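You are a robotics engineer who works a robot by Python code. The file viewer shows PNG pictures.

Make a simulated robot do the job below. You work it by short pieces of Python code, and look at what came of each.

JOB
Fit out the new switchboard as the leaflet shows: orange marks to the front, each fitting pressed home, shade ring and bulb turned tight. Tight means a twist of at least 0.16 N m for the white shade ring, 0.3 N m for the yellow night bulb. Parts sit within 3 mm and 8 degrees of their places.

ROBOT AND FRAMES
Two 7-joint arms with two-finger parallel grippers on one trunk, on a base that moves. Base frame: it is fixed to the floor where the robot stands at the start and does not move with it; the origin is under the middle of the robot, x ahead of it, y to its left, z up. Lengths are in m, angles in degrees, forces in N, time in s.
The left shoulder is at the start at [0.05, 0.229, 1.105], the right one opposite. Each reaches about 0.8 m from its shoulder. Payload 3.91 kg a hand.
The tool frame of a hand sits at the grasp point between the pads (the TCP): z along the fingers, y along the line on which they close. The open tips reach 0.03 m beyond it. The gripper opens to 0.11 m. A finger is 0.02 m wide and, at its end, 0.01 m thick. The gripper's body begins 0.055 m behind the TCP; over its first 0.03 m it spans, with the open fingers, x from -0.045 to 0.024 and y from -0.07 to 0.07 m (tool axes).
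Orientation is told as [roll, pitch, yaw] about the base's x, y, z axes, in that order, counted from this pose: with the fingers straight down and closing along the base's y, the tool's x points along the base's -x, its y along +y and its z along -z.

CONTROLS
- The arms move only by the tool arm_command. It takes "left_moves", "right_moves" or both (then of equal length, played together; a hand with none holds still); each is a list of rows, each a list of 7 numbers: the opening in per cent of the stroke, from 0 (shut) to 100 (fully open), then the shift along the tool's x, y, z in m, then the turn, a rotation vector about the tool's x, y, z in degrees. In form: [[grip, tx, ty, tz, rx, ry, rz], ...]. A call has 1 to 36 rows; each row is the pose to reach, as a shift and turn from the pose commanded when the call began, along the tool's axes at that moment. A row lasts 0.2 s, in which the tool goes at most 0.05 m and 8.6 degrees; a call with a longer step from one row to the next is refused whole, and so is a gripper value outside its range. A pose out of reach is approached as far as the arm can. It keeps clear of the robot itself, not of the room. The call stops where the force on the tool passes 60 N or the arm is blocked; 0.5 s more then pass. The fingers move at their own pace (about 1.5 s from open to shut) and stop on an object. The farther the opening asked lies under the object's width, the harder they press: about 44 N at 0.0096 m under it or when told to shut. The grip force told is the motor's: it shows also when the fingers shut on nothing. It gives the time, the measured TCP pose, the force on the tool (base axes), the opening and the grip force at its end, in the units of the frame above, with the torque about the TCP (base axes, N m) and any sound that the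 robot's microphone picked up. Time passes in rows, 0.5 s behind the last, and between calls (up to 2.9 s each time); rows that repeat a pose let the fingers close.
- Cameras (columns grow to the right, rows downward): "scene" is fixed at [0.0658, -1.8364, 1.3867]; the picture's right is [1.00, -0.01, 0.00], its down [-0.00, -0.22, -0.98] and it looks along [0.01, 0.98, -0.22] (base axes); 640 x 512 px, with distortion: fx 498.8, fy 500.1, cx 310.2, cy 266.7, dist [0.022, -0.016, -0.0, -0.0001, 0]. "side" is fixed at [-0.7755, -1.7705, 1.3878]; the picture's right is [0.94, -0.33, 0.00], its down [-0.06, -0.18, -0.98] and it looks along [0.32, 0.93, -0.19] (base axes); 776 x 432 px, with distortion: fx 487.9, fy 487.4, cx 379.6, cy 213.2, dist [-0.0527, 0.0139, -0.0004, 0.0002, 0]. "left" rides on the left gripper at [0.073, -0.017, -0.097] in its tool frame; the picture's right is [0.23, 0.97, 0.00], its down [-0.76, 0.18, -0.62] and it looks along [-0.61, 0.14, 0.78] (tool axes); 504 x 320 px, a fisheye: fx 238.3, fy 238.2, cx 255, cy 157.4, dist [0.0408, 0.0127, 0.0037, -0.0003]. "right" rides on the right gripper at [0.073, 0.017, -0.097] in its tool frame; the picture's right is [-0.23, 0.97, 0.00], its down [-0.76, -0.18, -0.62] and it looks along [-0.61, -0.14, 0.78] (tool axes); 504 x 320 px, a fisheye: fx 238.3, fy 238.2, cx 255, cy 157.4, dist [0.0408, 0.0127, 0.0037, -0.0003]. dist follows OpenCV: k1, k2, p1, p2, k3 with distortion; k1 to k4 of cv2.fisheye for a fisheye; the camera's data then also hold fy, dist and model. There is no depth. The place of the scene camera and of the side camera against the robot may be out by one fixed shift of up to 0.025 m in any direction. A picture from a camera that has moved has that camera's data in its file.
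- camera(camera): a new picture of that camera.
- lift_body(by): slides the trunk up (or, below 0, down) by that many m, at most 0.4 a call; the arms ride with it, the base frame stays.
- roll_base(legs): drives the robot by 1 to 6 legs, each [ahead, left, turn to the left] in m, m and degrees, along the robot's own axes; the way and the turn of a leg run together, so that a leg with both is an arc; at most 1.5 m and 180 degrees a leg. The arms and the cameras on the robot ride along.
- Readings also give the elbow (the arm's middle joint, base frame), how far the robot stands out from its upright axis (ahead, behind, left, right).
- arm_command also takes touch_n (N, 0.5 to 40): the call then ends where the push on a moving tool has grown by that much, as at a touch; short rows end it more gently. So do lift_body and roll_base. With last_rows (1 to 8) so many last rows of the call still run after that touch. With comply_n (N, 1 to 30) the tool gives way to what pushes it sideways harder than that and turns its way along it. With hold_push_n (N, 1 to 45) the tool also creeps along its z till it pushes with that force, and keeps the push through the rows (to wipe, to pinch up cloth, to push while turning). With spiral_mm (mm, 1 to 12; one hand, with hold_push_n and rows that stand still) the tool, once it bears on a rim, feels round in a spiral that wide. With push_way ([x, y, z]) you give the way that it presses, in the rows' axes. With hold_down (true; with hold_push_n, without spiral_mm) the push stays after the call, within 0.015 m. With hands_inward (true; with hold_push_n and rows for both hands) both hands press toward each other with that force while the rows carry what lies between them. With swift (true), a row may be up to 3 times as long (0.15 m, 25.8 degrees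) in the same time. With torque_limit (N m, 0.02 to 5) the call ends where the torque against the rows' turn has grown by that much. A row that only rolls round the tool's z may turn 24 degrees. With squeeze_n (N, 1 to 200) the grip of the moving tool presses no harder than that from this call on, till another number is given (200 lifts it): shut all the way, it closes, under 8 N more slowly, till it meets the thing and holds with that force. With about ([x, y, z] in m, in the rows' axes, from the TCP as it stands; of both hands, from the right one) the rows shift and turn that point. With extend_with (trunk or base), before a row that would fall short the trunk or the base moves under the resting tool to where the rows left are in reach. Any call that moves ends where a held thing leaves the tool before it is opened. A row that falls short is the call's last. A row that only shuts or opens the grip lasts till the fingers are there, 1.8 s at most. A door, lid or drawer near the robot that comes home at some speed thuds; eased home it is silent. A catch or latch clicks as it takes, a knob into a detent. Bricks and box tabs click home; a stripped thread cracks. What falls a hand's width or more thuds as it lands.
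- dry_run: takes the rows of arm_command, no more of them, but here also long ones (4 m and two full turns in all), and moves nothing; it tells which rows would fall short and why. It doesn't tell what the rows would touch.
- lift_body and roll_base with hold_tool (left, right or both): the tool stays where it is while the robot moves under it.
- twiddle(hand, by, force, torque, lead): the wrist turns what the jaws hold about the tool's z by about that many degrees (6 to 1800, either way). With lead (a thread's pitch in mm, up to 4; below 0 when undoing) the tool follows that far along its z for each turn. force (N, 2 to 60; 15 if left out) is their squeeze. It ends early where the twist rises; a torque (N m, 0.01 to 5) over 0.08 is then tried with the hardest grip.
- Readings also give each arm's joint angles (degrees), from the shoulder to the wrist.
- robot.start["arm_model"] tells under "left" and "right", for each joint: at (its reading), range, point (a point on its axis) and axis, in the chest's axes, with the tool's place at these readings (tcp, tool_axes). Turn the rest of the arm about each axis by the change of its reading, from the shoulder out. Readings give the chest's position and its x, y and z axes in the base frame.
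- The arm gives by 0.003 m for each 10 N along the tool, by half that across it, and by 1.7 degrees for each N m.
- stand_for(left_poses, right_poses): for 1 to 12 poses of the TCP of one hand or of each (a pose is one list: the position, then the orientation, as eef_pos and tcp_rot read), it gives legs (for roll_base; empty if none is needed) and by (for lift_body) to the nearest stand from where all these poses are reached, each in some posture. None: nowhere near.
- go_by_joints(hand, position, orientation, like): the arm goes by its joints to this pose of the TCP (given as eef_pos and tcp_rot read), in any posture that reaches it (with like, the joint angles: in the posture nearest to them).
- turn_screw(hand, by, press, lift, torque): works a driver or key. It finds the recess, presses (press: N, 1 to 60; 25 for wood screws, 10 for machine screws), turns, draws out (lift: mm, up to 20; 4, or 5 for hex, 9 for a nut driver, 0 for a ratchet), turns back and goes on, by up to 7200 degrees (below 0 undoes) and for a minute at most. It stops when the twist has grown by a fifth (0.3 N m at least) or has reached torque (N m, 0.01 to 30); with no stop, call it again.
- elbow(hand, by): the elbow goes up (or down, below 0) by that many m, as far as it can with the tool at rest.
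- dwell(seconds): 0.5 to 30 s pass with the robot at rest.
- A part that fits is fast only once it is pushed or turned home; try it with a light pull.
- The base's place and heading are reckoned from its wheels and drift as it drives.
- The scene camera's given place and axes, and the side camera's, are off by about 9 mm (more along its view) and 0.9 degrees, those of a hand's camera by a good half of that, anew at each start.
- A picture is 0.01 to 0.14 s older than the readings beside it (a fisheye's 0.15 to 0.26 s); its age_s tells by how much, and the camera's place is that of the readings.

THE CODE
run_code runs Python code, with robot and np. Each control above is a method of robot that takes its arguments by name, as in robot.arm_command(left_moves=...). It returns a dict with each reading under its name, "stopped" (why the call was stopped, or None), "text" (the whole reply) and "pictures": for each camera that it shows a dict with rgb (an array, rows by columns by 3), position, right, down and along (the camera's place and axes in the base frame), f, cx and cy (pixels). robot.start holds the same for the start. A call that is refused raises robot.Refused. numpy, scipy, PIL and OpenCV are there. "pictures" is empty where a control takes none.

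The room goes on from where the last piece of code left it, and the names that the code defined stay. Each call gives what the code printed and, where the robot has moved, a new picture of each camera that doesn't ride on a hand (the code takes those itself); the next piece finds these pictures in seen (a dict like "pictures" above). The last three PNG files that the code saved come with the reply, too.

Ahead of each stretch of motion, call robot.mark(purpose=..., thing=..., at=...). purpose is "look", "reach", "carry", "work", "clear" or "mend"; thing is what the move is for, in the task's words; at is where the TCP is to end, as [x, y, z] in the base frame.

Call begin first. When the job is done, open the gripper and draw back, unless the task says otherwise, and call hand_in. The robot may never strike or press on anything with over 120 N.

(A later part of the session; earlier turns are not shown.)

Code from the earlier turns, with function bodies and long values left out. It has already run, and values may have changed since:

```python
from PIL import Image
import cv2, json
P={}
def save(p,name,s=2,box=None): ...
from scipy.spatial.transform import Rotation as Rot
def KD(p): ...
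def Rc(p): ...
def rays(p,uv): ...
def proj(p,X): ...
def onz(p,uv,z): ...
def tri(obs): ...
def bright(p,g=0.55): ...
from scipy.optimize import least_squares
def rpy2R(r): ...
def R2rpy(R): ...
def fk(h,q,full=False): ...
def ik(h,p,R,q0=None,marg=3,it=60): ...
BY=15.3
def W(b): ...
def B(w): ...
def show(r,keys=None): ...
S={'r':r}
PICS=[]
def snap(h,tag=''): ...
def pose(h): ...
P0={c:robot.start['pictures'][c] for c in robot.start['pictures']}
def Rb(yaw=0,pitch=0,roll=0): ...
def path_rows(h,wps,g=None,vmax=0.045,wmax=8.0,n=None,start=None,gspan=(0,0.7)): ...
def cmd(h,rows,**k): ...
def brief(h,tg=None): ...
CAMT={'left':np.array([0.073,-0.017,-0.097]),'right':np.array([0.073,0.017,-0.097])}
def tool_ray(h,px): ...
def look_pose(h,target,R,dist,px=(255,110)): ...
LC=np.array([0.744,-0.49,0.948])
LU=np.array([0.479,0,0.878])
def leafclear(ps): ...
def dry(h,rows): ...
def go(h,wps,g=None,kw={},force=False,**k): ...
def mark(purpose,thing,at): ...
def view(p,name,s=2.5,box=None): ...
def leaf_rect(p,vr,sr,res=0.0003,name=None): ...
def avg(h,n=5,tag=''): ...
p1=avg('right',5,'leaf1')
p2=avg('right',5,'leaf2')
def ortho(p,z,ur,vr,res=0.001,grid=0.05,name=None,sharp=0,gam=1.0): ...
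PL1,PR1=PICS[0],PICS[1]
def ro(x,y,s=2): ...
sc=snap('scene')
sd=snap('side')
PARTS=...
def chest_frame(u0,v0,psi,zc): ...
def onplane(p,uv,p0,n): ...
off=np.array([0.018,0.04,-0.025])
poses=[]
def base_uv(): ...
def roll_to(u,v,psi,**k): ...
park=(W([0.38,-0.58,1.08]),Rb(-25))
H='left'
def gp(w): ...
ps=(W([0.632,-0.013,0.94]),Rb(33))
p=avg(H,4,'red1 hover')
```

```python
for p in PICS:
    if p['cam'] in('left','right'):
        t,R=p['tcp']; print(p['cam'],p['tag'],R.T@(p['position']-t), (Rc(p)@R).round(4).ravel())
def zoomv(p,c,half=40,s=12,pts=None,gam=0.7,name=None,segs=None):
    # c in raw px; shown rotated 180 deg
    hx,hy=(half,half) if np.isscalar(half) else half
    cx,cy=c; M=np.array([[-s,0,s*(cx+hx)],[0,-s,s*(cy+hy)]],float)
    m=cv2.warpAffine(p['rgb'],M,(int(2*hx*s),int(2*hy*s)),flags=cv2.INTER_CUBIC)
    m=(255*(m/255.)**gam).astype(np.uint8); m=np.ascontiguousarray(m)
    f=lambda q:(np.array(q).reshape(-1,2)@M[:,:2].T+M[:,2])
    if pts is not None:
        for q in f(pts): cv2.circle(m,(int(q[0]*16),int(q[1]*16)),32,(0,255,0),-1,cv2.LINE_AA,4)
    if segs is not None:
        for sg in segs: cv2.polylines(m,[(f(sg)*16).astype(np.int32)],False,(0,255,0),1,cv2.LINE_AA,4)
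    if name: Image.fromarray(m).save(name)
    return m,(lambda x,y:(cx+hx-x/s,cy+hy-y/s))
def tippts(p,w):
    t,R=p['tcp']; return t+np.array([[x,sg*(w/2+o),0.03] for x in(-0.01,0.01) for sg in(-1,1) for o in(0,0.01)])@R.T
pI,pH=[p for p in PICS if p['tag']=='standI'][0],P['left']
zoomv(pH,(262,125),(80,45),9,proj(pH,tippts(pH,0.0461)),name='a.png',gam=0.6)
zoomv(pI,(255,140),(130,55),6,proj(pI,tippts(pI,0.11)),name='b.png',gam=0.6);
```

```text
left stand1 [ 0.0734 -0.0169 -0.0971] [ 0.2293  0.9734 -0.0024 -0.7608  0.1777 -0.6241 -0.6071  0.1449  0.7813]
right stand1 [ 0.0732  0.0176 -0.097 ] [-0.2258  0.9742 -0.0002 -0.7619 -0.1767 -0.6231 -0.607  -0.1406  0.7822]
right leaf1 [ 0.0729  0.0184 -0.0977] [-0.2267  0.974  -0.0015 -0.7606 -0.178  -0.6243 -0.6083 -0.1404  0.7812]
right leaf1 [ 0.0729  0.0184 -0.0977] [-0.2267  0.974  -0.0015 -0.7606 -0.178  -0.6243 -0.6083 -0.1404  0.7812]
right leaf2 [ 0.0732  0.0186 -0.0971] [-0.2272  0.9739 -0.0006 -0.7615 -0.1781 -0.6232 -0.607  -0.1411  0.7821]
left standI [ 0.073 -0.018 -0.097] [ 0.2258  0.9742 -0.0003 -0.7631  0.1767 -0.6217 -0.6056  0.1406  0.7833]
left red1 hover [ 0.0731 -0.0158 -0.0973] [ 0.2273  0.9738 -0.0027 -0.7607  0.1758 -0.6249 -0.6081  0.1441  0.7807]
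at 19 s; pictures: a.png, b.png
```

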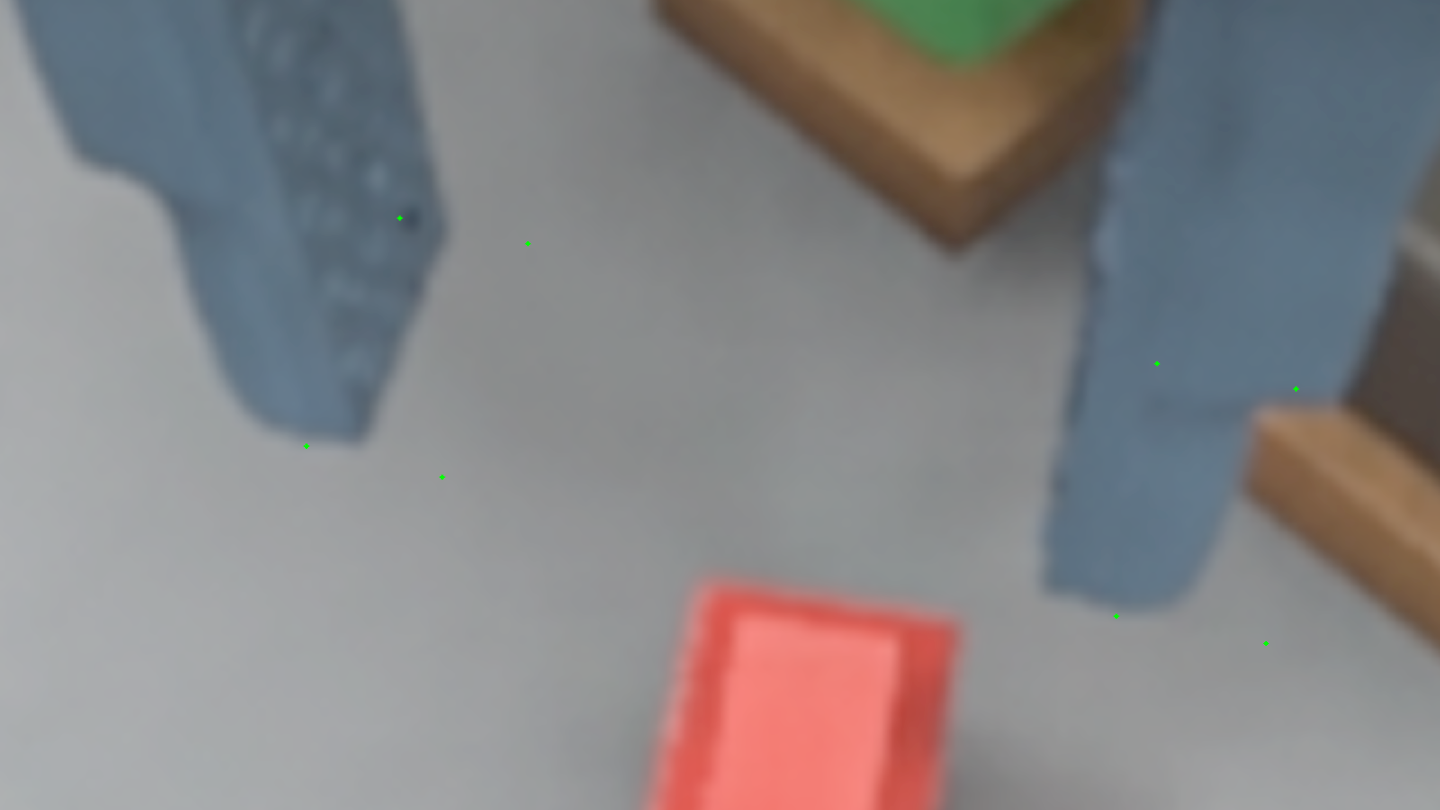

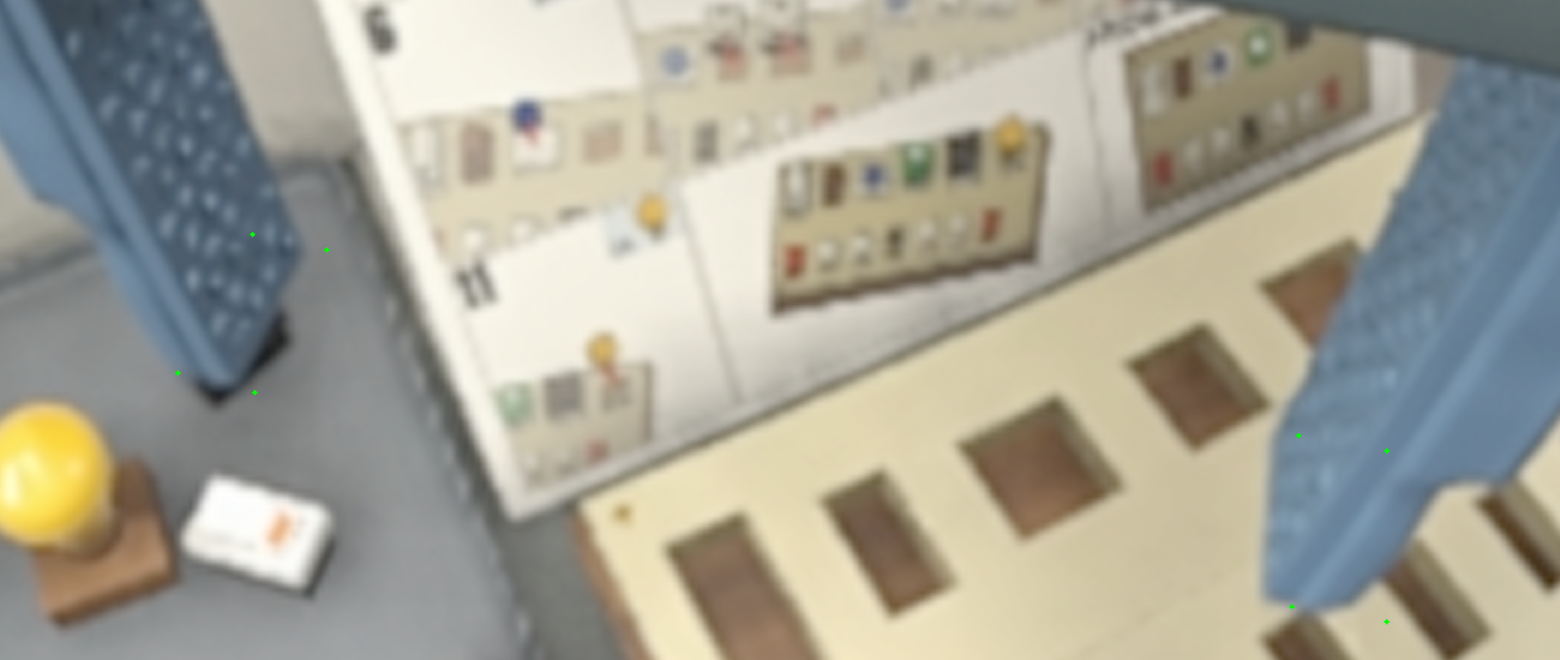

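```python
def nomRct(h):
    s=1 if h=='left' else -1
    R=np.array([[0.2282*s,0.9736,0],[-0.7611,0.1784*s,-0.6236],[-0.6071,0.1423*s,0.7817]])
    u,_,vt=np.linalg.svd(R); return u@vt
RCT={h:nomRct(h) for h in('left','right')}
def campose2tcp(p):
    h=p['cam']; R=Rc(p).T@RCT[h]; return p['position']-R@CAMT[h],R
def chk(pa,pb,tg):
    t0,R0_=pa['tcp']; dp=R0_.T@(tg[0]-t0); dR=R0_.T@tg[1]
    for nm,(a,Ra),(b,Rb_) in [('read',pa['tcp'],pb['tcp']),('cam',campose2tcp(pa),campose2tcp(pb))]:
        print(nm,(B(b-(a+Ra@dp))*1000).round(2),Rot.from_matrix(Rb_@(Ra@dR).T).as_rotvec(degrees=True).round(2))
chk(pI,pH,(W([0.632,-0.013,0.94]),Rb(33)))
chk(p1,p2,look_pose('right',W(LC+LU*0.035+[0,-0.085,0]),Rb(5,-33),0.195))
r=S['r']; c=np.array(r['chest position']); A=np.array(r['chest axes'])
pf,Rf=fk('left',r['left_joint angles']); print(B(c+A@pf), B(pose(H)[0]), B(campose2tcp(pH)[0]), R2rpy(campose2tcp(pH)[1]), r['left_tcp_rot'])
rr=robot.camera(camera='left'); print(rr.keys()); print(rr['text'])
```

```text
read [-1.42 -1.3   0.8 ] [-0.35 -0.09 -0.2 ]
cam [-1.54  0.67  1.19] [-0.24 -0.13 -0.11]
read [-0.78 -1.03 -0.3 ] [ 0.16  0.06 -0.19]
cam [-1.21 -0.84 -1.06] [ 0.11  0.14 -0.23]
[0.326  0.3229 0.9415] [ 0.6306 -0.0143  0.9408] [ 0.6298 -0.0131  0.9412] [-0.1271  0.1429 48.0479] [-0.3, 0.2, 48.1]
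dict_keys(['stopped', 'text', 'taken', 'pictures'])
taken
at 19 s; pictures: none, as the robot has not moved
```

```python
def blob(p,uv,rad=3.0,it=4):
    im=cv2.resize(p['rgb'].astype(np.float32),None,fx=4,fy=4,interpolation=cv2.INTER_CUBIC)
    c=np.array(uv,float)
    for _ in range(it):
        x0,y0=(c+0.5)*4-0.5; n=int(rad*4*1.3)+2
        xs,ys=np.meshgrid(np.arange(int(x0)-n,int(x0)+n+1),np.arange(int(y0)-n,int(y0)+n+1))
        xs=xs.clip(0,im.shape[1]-1);ys=ys.clip(0,im.shape[0]-1)
        d=np.hypot(xs-x0,ys-y0)/4; v=im[ys,xs]
        bg=np.median(v[(d>rad)&(d<rad*1.25)],axis=0); fg=v[d<1].mean(0)
        a=((v-bg)@(fg-bg))/max(((fg-bg)**2).sum(),1); w=np.clip(a-0.4,0,0.5)*(d<rad)
        c=(np.array([(w*xs).sum(),(w*ys).sum()])/w.sum()+0.5)/4-0.5
    return c
r3=lambda x,y: ro(x,y,3)
OBS={'pinT':[(pI,r3(238,656),3),(pH,r3(1041,487),6),(PL1,ro(448,331),3)],
'pinL':[(pI,r3(229,687),3),(pH,r3(984,505),5),(PL1,ro(436,346),3)],
'pinR':[(pI,r3(250,677),3),(pH,r3(1035,542),5),(PL1,ro(453,348),3)],
'redO':[(pI,r3(258,836),5),(pH,r3(741,751),11),(PL1,ro(408,441),5)],
'swaO':[(pH,r3(425,880),10),(PL1,ro(350,524),5)],
'swbO':[(pH,r3(238,897),9),(PL1,ro(304,569),5)],
'sS1':[(pH,r3(217,613),5),(PL1,ro(232,505),3)],
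'sS2':[(pH,r3(271,593),4),(PL1,ro(246,489),3)],
'sS3':[(pH,r3(252,645),4),(PL1,ro(254,503),3)],
'sL1':[(pH,r3(260,414),5),(PL1,ro(187,441),3)],
'sL2':[(pH,r3(234,388),4),(PL1,ro(164,440),3)],
'sL3':[(pH,r3(202,430),4),(PL1,ro(169,459),3)],
'swcO':[(pI,r3(495,637),5),(PL1,ro(611,405),5)],
'blkO':[(pH,r3(1474,743),7),(PL1,ro(626,331),5)],
'screw':[(pI,r3(666,630),3),(PL1,ro(719,458),3)]}
for k in OBS:
    L=[]
    for p,uv,rd in OBS[k]:
        c=blob(p,uv,rd); L.append((p,c))
        if np.linalg.norm(c-uv)>1.5: print('moved',k,p['tag'],c-uv)
    OBS[k]=L
fa=lambda x,y:(342-x/9,170-y/9); fb=lambda x,y:(385-x/6,195-y/6)
FING=[([0.01,0.02305,0.03],fa(365,443)),([-0.01,0.02305,0.03],fa(447,232)),([0.01,-0.02305,0.03],fa(1043,593)),
([0.01,0.055,0.03],fb(226,391)),([-0.01,0.055,0.03],fb(302,252)),([0.01,-0.055,0.03],fb(1265,598)),([-0.01,-0.055,0.03],fb(1272,432))]
INTR={k:pH[k] for k in('f','fy','cx','cy','dist','model')}
def tcp_est(p):
    a,Ra=p['tcp']; b,Rb_=campose2tcp(p)
    return (a+b)/2, Ra@Rot.from_rotvec(Rot.from_matrix(Ra.T@Rb_).as_rotvec()/2).as_matrix()
def mkcam(t,R,he,rgb=None):
    Rct=Rot.from_rotvec(np.radians(he[3:6])).as_matrix()@RCT['left']; Rw=Rct@R.T
    return dict(INTR,position=t+R@(CAMT['left']+he[:3]*1e-3),right=Rw[0],down=Rw[1],along=Rw[2],rgb=rgb,tcp=(t,R))
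def pert(tR,d): return tR[0]+d[:3]*1e-3, Rot.from_rotvec(np.radians(d[3:6])).as_matrix()@tR[1]
views=[pI,pH,PL1]; names=list(OBS)
X0=np.array([tri(OBS[k])[0] for k in names])
def res(x):
    he=x[:6]; ft=x[6:8]; dv=x[8:8+6*len(views)].reshape(-1,6); X=X0+x[8+6*len(views):].reshape(-1,3)*1e-3
    cams={id(p):mkcam(*pert(tcp_est(p),d),he) for p,d in zip(views,dv)}
    e=[he[:3]/4,he[3:]/0.4,ft/np.array([0.7,0.4])]
    for p,d in zip(views,dv): e+= [d[:3]/([6,6,0.7] if p is PL1 else 0.6),d[3:]/([0.12,0.12,0.6] if p is PL1 else 0.12)]
    c0=mkcam(np.zeros(3),np.eye(3),he)
    for Xf,uv in FING:
        Xf=np.array(Xf)+np.array([np.sign(Xf[0])*ft[0],np.sign(Xf[1])*ft[1],0])*1e-3; e.append((proj(c0,Xf)[0]-uv)/0.6)
    for k,Xk in zip(names,X):
        for p,uv in OBS[k]: e.append((proj(cams[id(p)],Xk)[0]-uv)/0.3)
    return np.concatenate(e)
sol=least_squares(res,np.zeros(8+6*len(views)+3*len(names)),loss='soft_l1')
x=sol.x; sdv=np.sqrt(np.diag(np.linalg.inv(sol.jac.T@sol.jac)))
print('he',x[:6],sdv[:6],'ft',x[6:8]); print(x[8:26].reshape(-1,6)); print(sol.fun.round(1))
for i,k in enumerate(names): print(k,B(X0[i]+x[26+3*i:29+3*i]*1e-3),sdv[26+3*i:29+3*i].round(1))
HE=x[:6].copy()
```

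```text
moved sL3 stand1 [ 2.2199 -0.491 ]
he [ 0.324  -4.299  -0.4848 -0.0039  0.0144 -0.3119] [0.9111 0.6013 1.1744 0.2316 0.2114 0.1765] ft [-0.3251  0.3609]
[[-0.2169  0.074  -0.0152 -0.0038  0.0379  0.1085]
 [ 0.2087 -0.0515  0.0057  0.0195  0.015  -0.0462]
 [ 0.6844 -2.374   0.013  -0.01   -0.021   0.2044]]
[ 0.1 -1.1 -0.1 -0.   0.  -0.8 -0.5  0.9 -0.4  0.1 -0.  -0.   0.3  0.9  0.3 -0.1  0.   0.2  0.1 -0.4  0.1 -0.4  0.  -0.1 -0.2  0.3  0.5 -1.5 -0.3  0.6  0.9
  0.4 -1.5  1.1  0.2  0.3 -0.  -0.3 -0.2 -0.6  0.4 -0.2  0.3 -0.2 -1.   0.8 -0.2  0.  -0.1  0.1  0.3 -0.2 -0.2 -0.2 -0.1 -0.   0.4  0.3 -0.  -0.4 -0.1 -0.
  0.   0.2  0.   0.  -0.  -0.  -0.  -0.1  0.1  0.1  0.   0.1 -0.1 -0.2 -0.  -0.   0.   0.1  0.   0.  -0.1 -0.1 -0.   0.1 -0.  -0.1 -0.1  0.2 -0.1 -0.3  0.
 -0.   0.   0.1  0.1  0.5  0.1 -0.5  0.  -0.   0.   0.   0.   0.   0.  -0. ]
pinT [ 0.7404 -0.041   0.8698] [2.1 1.6 2.8]
pinL [ 0.7201 -0.0315  0.8699] [2.  1.7 3. ]
pinR [ 0.719  -0.0509  0.8714] [1.9 1.4 2.7]
redO [ 0.6206 -0.028   0.8498] [1.  1.2 2.7]
swaO [0.533  0.0009 0.8494] [0.9 1.  2.4]
swbO [0.4817 0.0309 0.8489] [1.1 1.1 2.2]
sS1 [0.5159 0.119  0.8546] [1.2 1.6 2.2]
sS2 [0.5369 0.1114 0.8546] [1.1 1.7 2.3]
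sS3 [0.5233 0.0975 0.8549] [1.1 1.5 2.2]
sL1 [0.5631 0.2035 0.8545] [1.4 2.5 2.5]
sL2 [0.5576 0.233  0.8544] [1.5 2.8 2.6]
sL3 [0.537  0.2183 0.8541] [1.5 2.5 2.5]
swcO [ 0.6915 -0.2187  0.8492] [2.6 1.2 4.1]
blkO [ 0.7881 -0.2286  0.8499] [2.9 1.5 2.7]
screw [ 0.6409 -0.3224  0.8638] [2.6 1.  4.3]
at 19 s; pictures: none, as the robot has not moved
```

```python
from scipy.ndimage import map_coordinates
def cal(p,he=None):
    c=mkcam(*tcp_est(p),HE if he is None else he,p['rgb']); c['w']=p.get('w'); return c
def rect(cx,cy,z,L,Wd,yaw,which='0123'):
    c,s=np.cos(np.radians(yaw)),np.sin(np.radians(yaw))
    Pn=[np.array([cx+c*a*L/2-s*b*Wd/2,cy+s*a*L/2+c*b*Wd/2,z]) for a,b in[(1,1),(1,-1),(-1,-1),(-1,1)]]
    # edges: 0 far(+), 1 right, 2 near(-), 3 left
    return [(Pn[i],Pn[(i+1)%4]) for i in range(4) if str(i) in which]
def hand_mask(p,w=None,grow=2):
    # True where the gripper hides the scene (uses the calibrated camera)
    c0=mkcam(np.zeros(3),np.eye(3),HE); w=p['w'] if w is None else w
    m=np.zeros((320,504),np.uint8)
    for sg in(-1,1):
        for (z0,z1,t0,t1,hx) in [(0.03,0.003,0.0095,0.011,0.0102),(0.006,-0.06,0.015,0.022,0.0112)]:
            pts=[[x,sg*(w/2+o),z] for z,t in [(z0,t0),((z0+z1)/2,(t0+t1)/2),(z1,t1)] for x in(-hx,hx) for o in(0,t)]
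            cv2.fillConvexPoly(m,cv2.convexHull(proj(c0,pts).round().astype(np.int32)),1)
    poly=np.array([r3(x,y) for x,y in [(-10,-10),(120,-10),(185,150),(245,295),(700,340),(1170,425),(1260,470),(1340,330),(1300,200),(1420,-10),(1520,-10),(1520,-30),(-10,-30)]])
    cv2.fillPoly(m,[poly.round().astype(np.int32)],1)
    yy,xx=np.mgrid[:320,:504]; m[np.hypot(xx-255,yy-157.4)>278]=1
    return cv2.dilate(m,np.ones((2*grow+1,2*grow+1),np.uint8))>0
def edge_obs(cam,segs,rng=2.5,mask=None,step=2.5,endpx=2.5,minmag=6,tow=W):
    im=cam['rgb'].astype(np.float32); out=[]
    for si,(A,B_) in enumerate(segs):
        A,B_=tow(A),tow(B_); ab=proj(cam,[A,B_]); Lp=np.linalg.norm(ab[1]-ab[0])
        if Lp<2*endpx+1: continue
        n=max(2,min(30,int((Lp-2*endpx)/step)+1)); ts=np.linspace(endpx/Lp,1-endpx/Lp,n)
        X=A+ts[:,None]*(B_-A); q=proj(cam,X); tg=proj(cam,X+1e-3*(B_-A))-q; tg/=np.linalg.norm(tg,axis=1,keepdims=True); nr=np.c_[-tg[:,1],tg[:,0]]
        o=np.arange(-rng-0.75,rng+0.76,0.25); prof=0
        for dt in(-0.8,0,0.8):
            Q=q[:,None]+o[None,:,None]*nr[:,None]+dt*tg[:,None]
            prof=prof+np.stack([map_coordinates(cam['sp'][k],[Q[...,1],Q[...,0]],order=3,prefilter=False,mode='nearest') for k in range(3)],-1)/3
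        g=np.linalg.norm(prof[:,4:]-prof[:,:-4],axis=-1); oo=o[2:-2]
        for i in range(n):
            if not(3<q[i,0]<500 and 3<q[i,1]<316): continue
            if mask is not None and mask[int(round(q[i,1])),int(round(q[i,0]))]: continue
            pk=[j for j in range(1,len(oo)-1) if g[i,j]>=g[i,j-1] and g[i,j]>g[i,j+1] and g[i,j]>minmag]
            if not pk: continue
            j=max(pk,key=lambda j:g[i,j]*np.exp(-0.5*(oo[j]/rng)**2))
            d=0.5*(g[i,j-1]-g[i,j+1])/(g[i,j-1]-2*g[i,j]+g[i,j+1])
            out.append((si,ts[i],*(q[i]+nr[i]*(oo[j]+0.25*d)),*nr[i],g[i,j]))
    return np.array(out).reshape(-1,7)
from scipy.ndimage import spline_filter
def prep(cam):
    if 'sp' not in cam: cam['sp']=[spline_filter(cam['rgb'][...,k].astype(float),3) for k in range(3)]
    return cam
def edge_res(cam,segs,ob,tow=W):
    if len(ob)==0: return np.zeros(0)
    Sg=np.array(segs)[ob[:,0].astype(int)]; X=Sg[:,0]+ob[:,1:2]*(Sg[:,1]-Sg[:,0])
    return ((proj(cam,tow(X))-ob[:,2:4])*ob[:,4:6]).sum(1)
def efit(cam,model,x0,sig,rngs=(5,3,1.5,1.2),mask=None,tow=W,verbose=True,minmag=6):
    prep(cam); x0=np.array(x0,float); sig=np.array(sig,float); z=np.zeros(len(x0))
    for rg in rngs:
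        ob=edge_obs(cam,model(x0+z*sig),rg,mask,tow=tow,minmag=minmag)
        s=least_squares(lambda z:np.r_[edge_res(cam,model(x0+z*sig),ob,tow)/0.4,z],z,loss='soft_l1',x_scale=1); z=s.x
    e=edge_res(cam,model(x0+z*sig),ob,tow)
    if verbose: print('fit',(x0+z*sig).round(4),'n',len(ob),'rms',np.sqrt((e**2).mean()).round(2),'per edge',np.bincount(ob[:,0].astype(int)).tolist() if len(model(x0))<12 else '')
    return x0+z*sig
def overlay(cam,segs,name=None,pad=18,size=760,tow=W,gam=0.75,c=None,half=None):
    L=[proj(cam,tow(np.linspace(a,b,6))) for a,b in segs]; A=np.concatenate(L)
    lo,hi=A.min(0)-pad,A.max(0)+pad; c=(lo+hi)/2 if c is None else c; half=(hi-lo)/2 if half is None else np.array(half,float)
    return zoomv(cam,c,half,size/2/half.max(),segs=L,name=name,gam=gam)[0]
cH=cal(pH); mk=hand_mask(pH)
m=lambda x: rect(x[0],x[1],0.846,x[2],x[3],x[4])
x=efit(cH,m,[0.629,-0.022,0.044,0.024,34],[0.005,0.005,0.004,0.003,5],mask=mk)
overlay(cH,m(x),'a.png')
im=pH['rgb'].copy(); im[mk]=im[mk]//2+np.array([0,0,100],np.uint8); save(im[::-1,::-1],'b.png',2)
zoomv(pH,r3(250,870),(40,32),12,name='c.png',gam=1.2);
```

```text
fit [ 0.6294 -0.0214  0.0437  0.0261 36.0088] n 57 rms 0.16 per edge [10, 18, 11, 18]
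at 19 s; pictures: a.png, b.png, c.png
```

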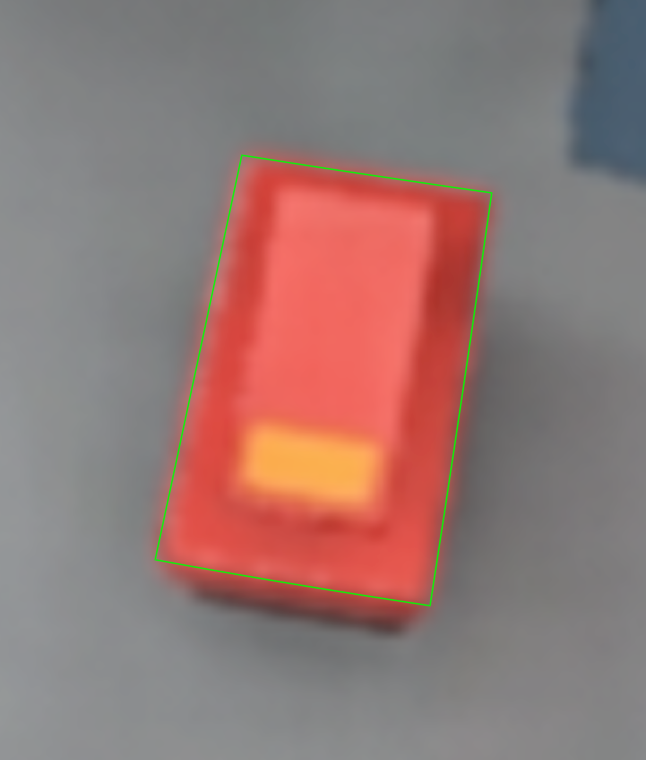

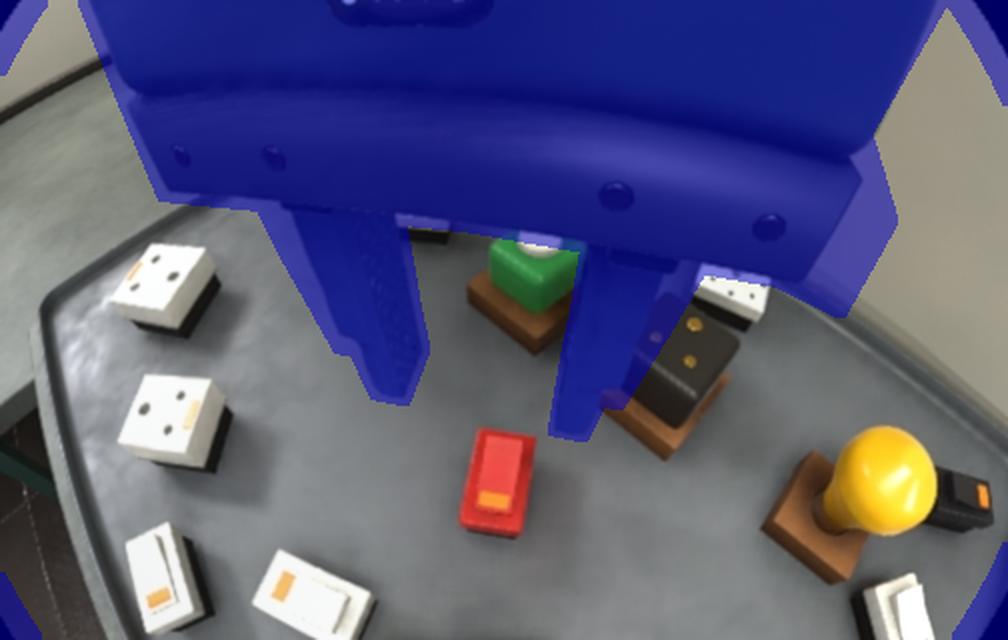

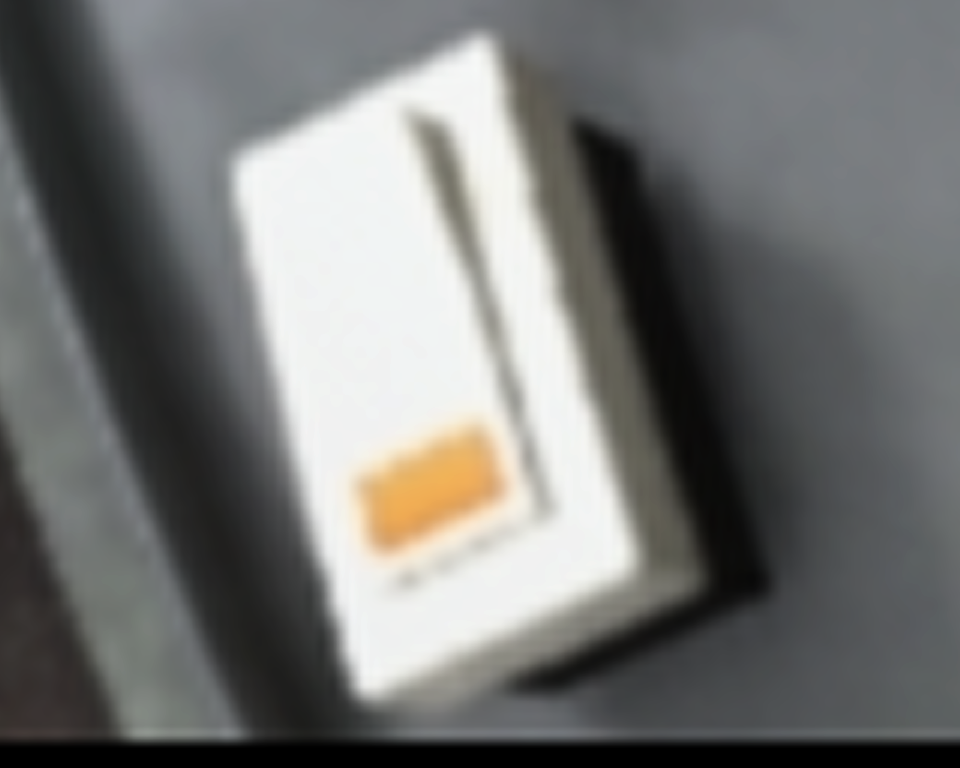

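```python
def box_edges(campos,cx,cy,zt,zb,L,Wd,yaw,top=True,bottom=True,vert=True,Rm=None):
    # visible edges of an upright box; campos in the same frame
    c,s=np.cos(np.radians(yaw)),np.sin(np.radians(yaw)); Rz=np.array([[c,-s],[s,c]])
    lc=Rz.T@(np.array(campos[:2])-[cx,cy])
    return None
def vis_sides(campos,cx,cy,L,Wd,yaw,m=0.0):
    c,s=np.cos(np.radians(yaw)),np.sin(np.radians(yaw)); lc=np.array([[c,s],[-s,c]])@(np.array(campos[:2])-[cx,cy])
    return ''.join(k for k,t in zip('0123',[lc[0]>L/2+m,lc[1]<-Wd/2-m,lc[0]<-L/2-m,lc[1]>Wd/2+m]) if t)
def verts(cx,cy,z0,z1,L,Wd,yaw,sides):
    E=rect(cx,cy,z0,L,Wd,yaw); idx=sorted({int(k) for k in sides}|{(int(k)+1)%4 for k in sides})
    return [(E[i][0],E[i][0]+[0,0,z1-z0]) for i in idx]
cp=B(cH['position'])
q=B(onz(cH,[r3(240,868)],0.846))[0]; print(q)
vs=vis_sides(cp,q[0],q[1],0.044,0.026,82); print(vs)
def m(x):
    cx,cy,L,Wd,yaw,hp,hb,ins=x
    return rect(cx,cy,0.846,L,Wd,yaw)+rect(cx,cy,0.846-hp,L,Wd,yaw,vs)+rect(cx,cy,0.846-hp-hb,L-2*ins,Wd-2*ins,yaw,'1')+verts(cx,cy,0.846-hp-hb*0.3,0.846-hp-hb,L-2*ins,Wd-2*ins,yaw,'1')
x=efit(cH,m,[q[0],q[1],0.044,0.026,82,0.012,0.013,0.002],[0.003,0.003,0.001,0.001,5,0.003,0.003,0.001],mask=mk,rngs=(2.5,2,1.5,1.2))
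overlay(cH,m(x),'a.png',gam=0.6)
q=B(onz(cH,[r3(258,615)],0.8547))[0]; print(q); vs=vis_sides(cp,q[0],q[1],0.044,0.044,135); print(vs)
def m2(x):
    cx,cy,L,Wd,yaw,hp,hb,ins=x; zt=0.8547
    return rect(cx,cy,zt,L,Wd,yaw)+rect(cx,cy,zt-hp,L,Wd,yaw,vs)+rect(cx,cy,zt-hp-hb,L-2*ins,Wd-2*ins,yaw,vs)
x=efit(cH,m2,[q[0],q[1],0.044,0.042,135,0.018,0.013,0.002],[0.003,0.003,0.003,0.003,5,0.003,0.003,0.001],mask=mk,rngs=(3,2,1.5,1.2))
overlay(cH,m2(x),'b.png',gam=0.6);
```

```text
[0.4847 0.0394 0.846 ]
12
fit [ 0.4836  0.0403  0.0468  0.0261 78.7946  0.0089  0.0138  0.0018] n 88 rms 0.18 per edge [8, 19, 6, 17, 17, 5, 16]
[0.5293 0.1065 0.8547]
23
fit [  0.53     0.1044   0.0462   0.041  134.1587   0.0172   0.0131   0.0042] n 69 rms 0.36 per edge [4, 12, 6, 12, 11, 12, 5, 7]
at 19 s; pictures: a.png, b.png
```

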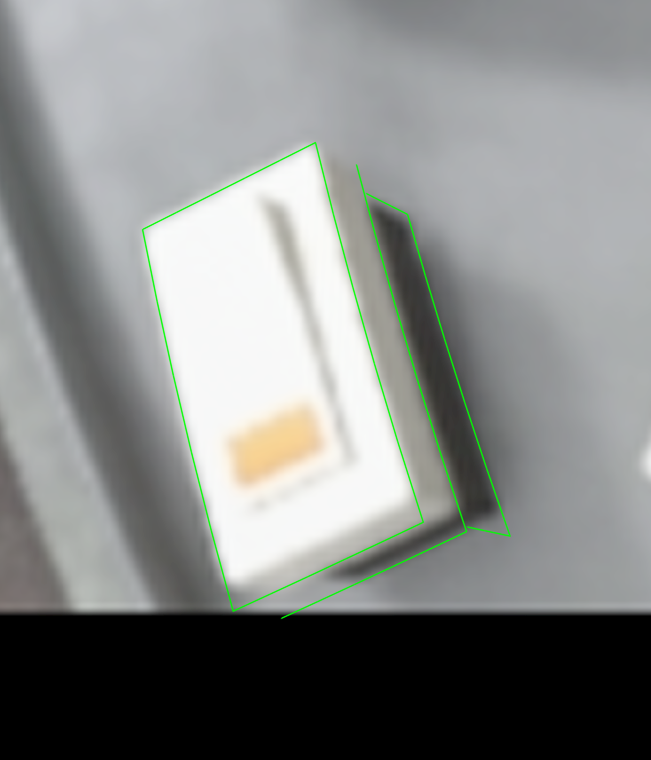

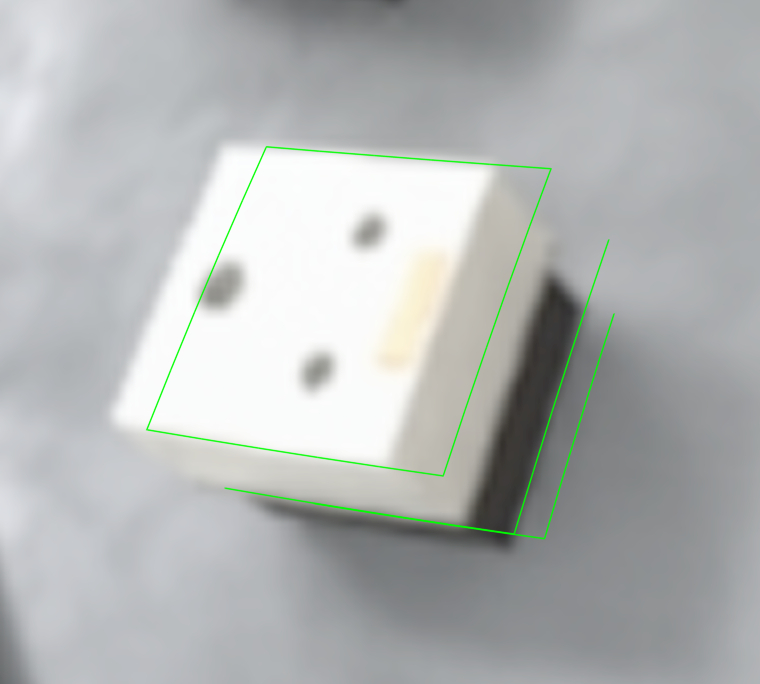

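```python
EST={}
def upd(h,tag='',n=3):
    p=avg(h,n,tag); EST[h]=tcp_est(p); S['cam']=cal(p); S['mask']=hand_mask(p); return p
def go(wps,g=None,kw={},force=False,tag='',extra=[],**k):
    h='left'; rows=path_rows(h,wps,g,start=EST[h],**k)
    rows=rows+[[e]+rows[-1][1:] for e in extra]
    if not dry(h,rows) and not force: raise RuntimeError('out of reach')
    r=cmd(h,rows,**kw); p=upd(h,tag); brief(h,wps[-1]); return p
def brief(h='left',tg=None):
    r=S['r']; p,R=EST[h]; e=R2rpy(R)-[0,0,BY]
    print(f"t={r['t']} uvz",B(p),'rpy',e.round(1),'F',B(r[h+'_force']).round(1),'T',B(r[h+'_ft_torque']).round(2),'w',r[h+'_gripper_width'],'g',r[h+'_grip_force'],'q',np.round(r[h+'_joint angles']).astype(int).tolist(),'zc',r['chest position'][2],('err',(B(p-tg[0])*1000).round(1).tolist()) if tg is not None else '')
    known=('t:','left_','right_','trunk travel','robot x','stands out','chest ','stops so far')
    for l in r['text'].split('\n'):
        if not l.startswith(known): print('   >>',l)
EST[H]=tcp_est(pH)
ps=(W([0.6294,-0.0214,0.871]),Rb(36))
mark('reach','red switch',ps[0])
p=go([ps],g=gp(0.04),vmax=0.025,tag='red1 low'); view(p,'l.png',3); pL=p
m=lambda x: rect(x[0],x[1],x[2],0.0437,0.0261,x[3])
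x=efit(S['cam'],m,[0.6294,-0.0214,0.846,36],[0.003,0.003,0.003,2],mask=S['mask'],rngs=(3,2,1.2))
overlay(S['cam'],m(x),'a.png',pad=30);
```

```text
t=20.7 uvz [ 0.6301 -0.02    0.8706] rpy [ 0.2 -0.3 35.9] F [-0.7 -0.1 -0.8] T [ 0.02 -0.01 -0.01] w 0.0406 g 0.1 q [86, 97, -109, 117, -101, 70, -82] zc 1.1746 ('err', [0.7, 1.4, -0.4])
   >> left joints allow a turn about the tool's z of: [90.0, -250.0]
fit [ 0.6299 -0.021   0.8433 37.8171] n 13 rms 0.47 per edge [9, 0, 4]
at 21 s; pictures: scene, side, l.png, a.png
```

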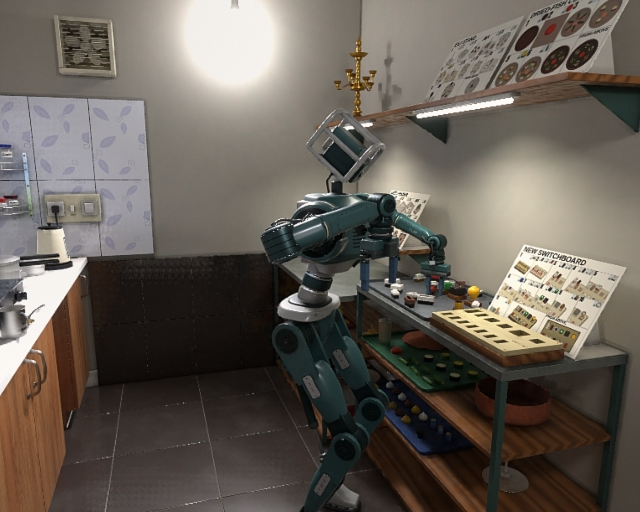

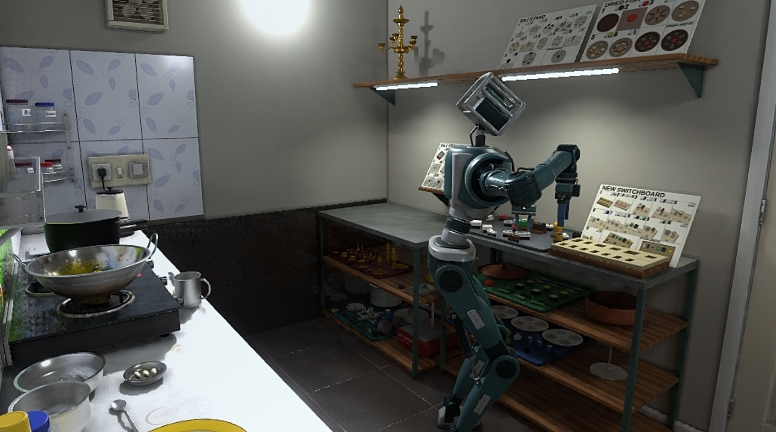

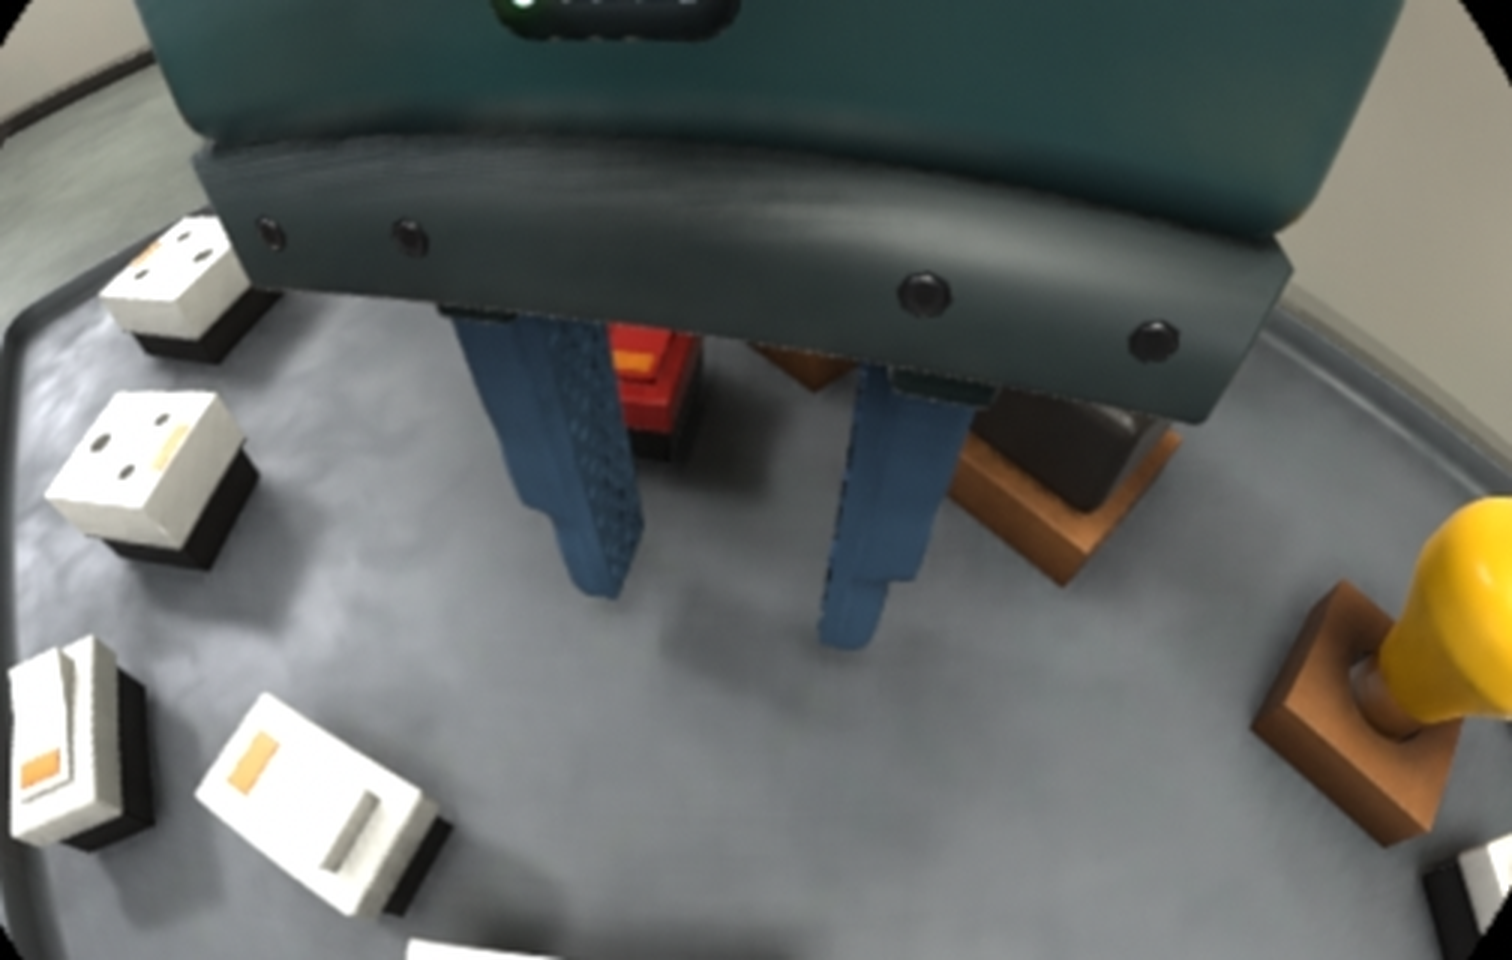

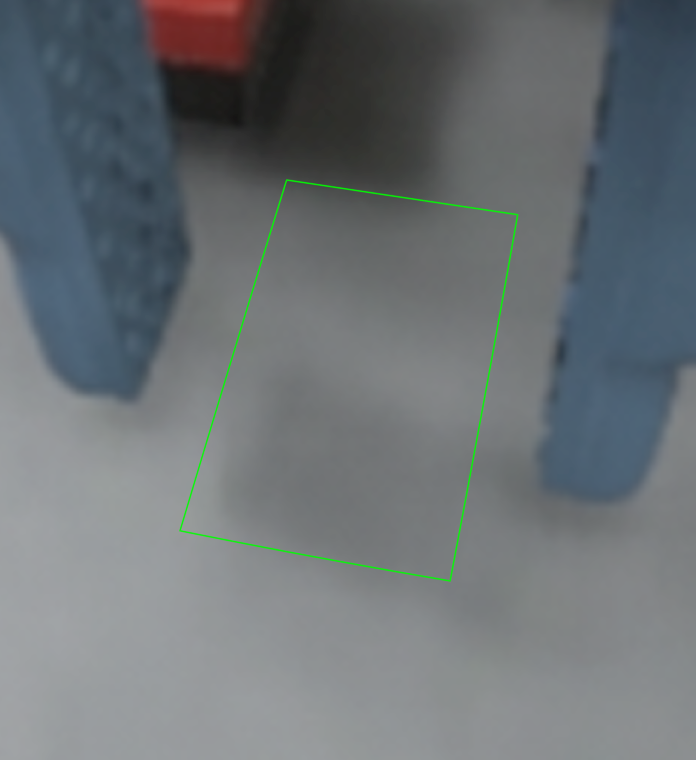

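```python
print(S['r']['text'])
p=avg(H,3,'red1 low2'); c=cal(p)
print('orange',B(onz(c,[r3(633,362)],0.8495)),'near right corner',B(onz(c,[r3(670,404)],0.846)))
ortho(c,0.846,(0.55,0.80),(-0.15,0.15),0.0003,grid=0.025,name='a.png')
sc2=snap('scene'); sd2=snap('side')
a=np.concatenate([bright(sc,0.7)[265:325,370:500],bright(sc2,0.7)[265:325,370:500]],0); save(a,'b.png',9)
a=np.concatenate([bright(sd,0.7)[205:255,470:590],bright(sd2,0.7)[205:255,470:590]],0); save(a,'c.png',9)
```

```text
t: 20.7
left_eef_pos: [0.614, 0.1465, 0.8709]
left_tcp_rot: [0.2, -0.4, 51.3]
left_force: [-0.6, -0.3, -0.8]
left_ft_torque: [0.02, 0.0, -0.01]
left_gripper_width: 0.0406
left_grip_force: 0.1
left_joint angles: [86.0, 96.9, -108.9, 117.3, -100.7, 69.8, -81.7]
left_elbow: [0.407, 0.3385, 1.1677]
right_eef_pos: [0.2704, -0.5322, 1.0786]
right_tcp_rot: [-0.1, -0.3, -46.1]
right_force: [-0.3, 0.1, 0.0]
right_ft_torque: [0.0, -0.01, -0.02]
right_gripper_width: 0.1096
right_grip_force: 0.0
right_joint angles: [109.0, 85.9, -85.4, 139.4, -71.1, 103.9, -102.7]
right_elbow: [0.0123, -0.6646, 1.1883]
left joints allow a turn about the tool's z of: [90.0, -250.0]
trunk travel left (down, up): [-0.396, 0.107]
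robot x, y, heading: [0.1544, -0.1411, -24.7]
stands out: [0.358, 0.295, 0.598, 0.599]
chest position: [0.1546, -0.1407, 1.1746]
chest axes: [[0.9086, -0.4177, 0.0], [0.4177, 0.9086, 0.0], [0.0, 0.0, 1.0]]
stops so far: 1
orange [[0.6505 0.0403 0.8495]] near right corner [[0.6502 0.0249 0.846 ]]
at 21 s; pictures: a.png, b.png, c.png
```

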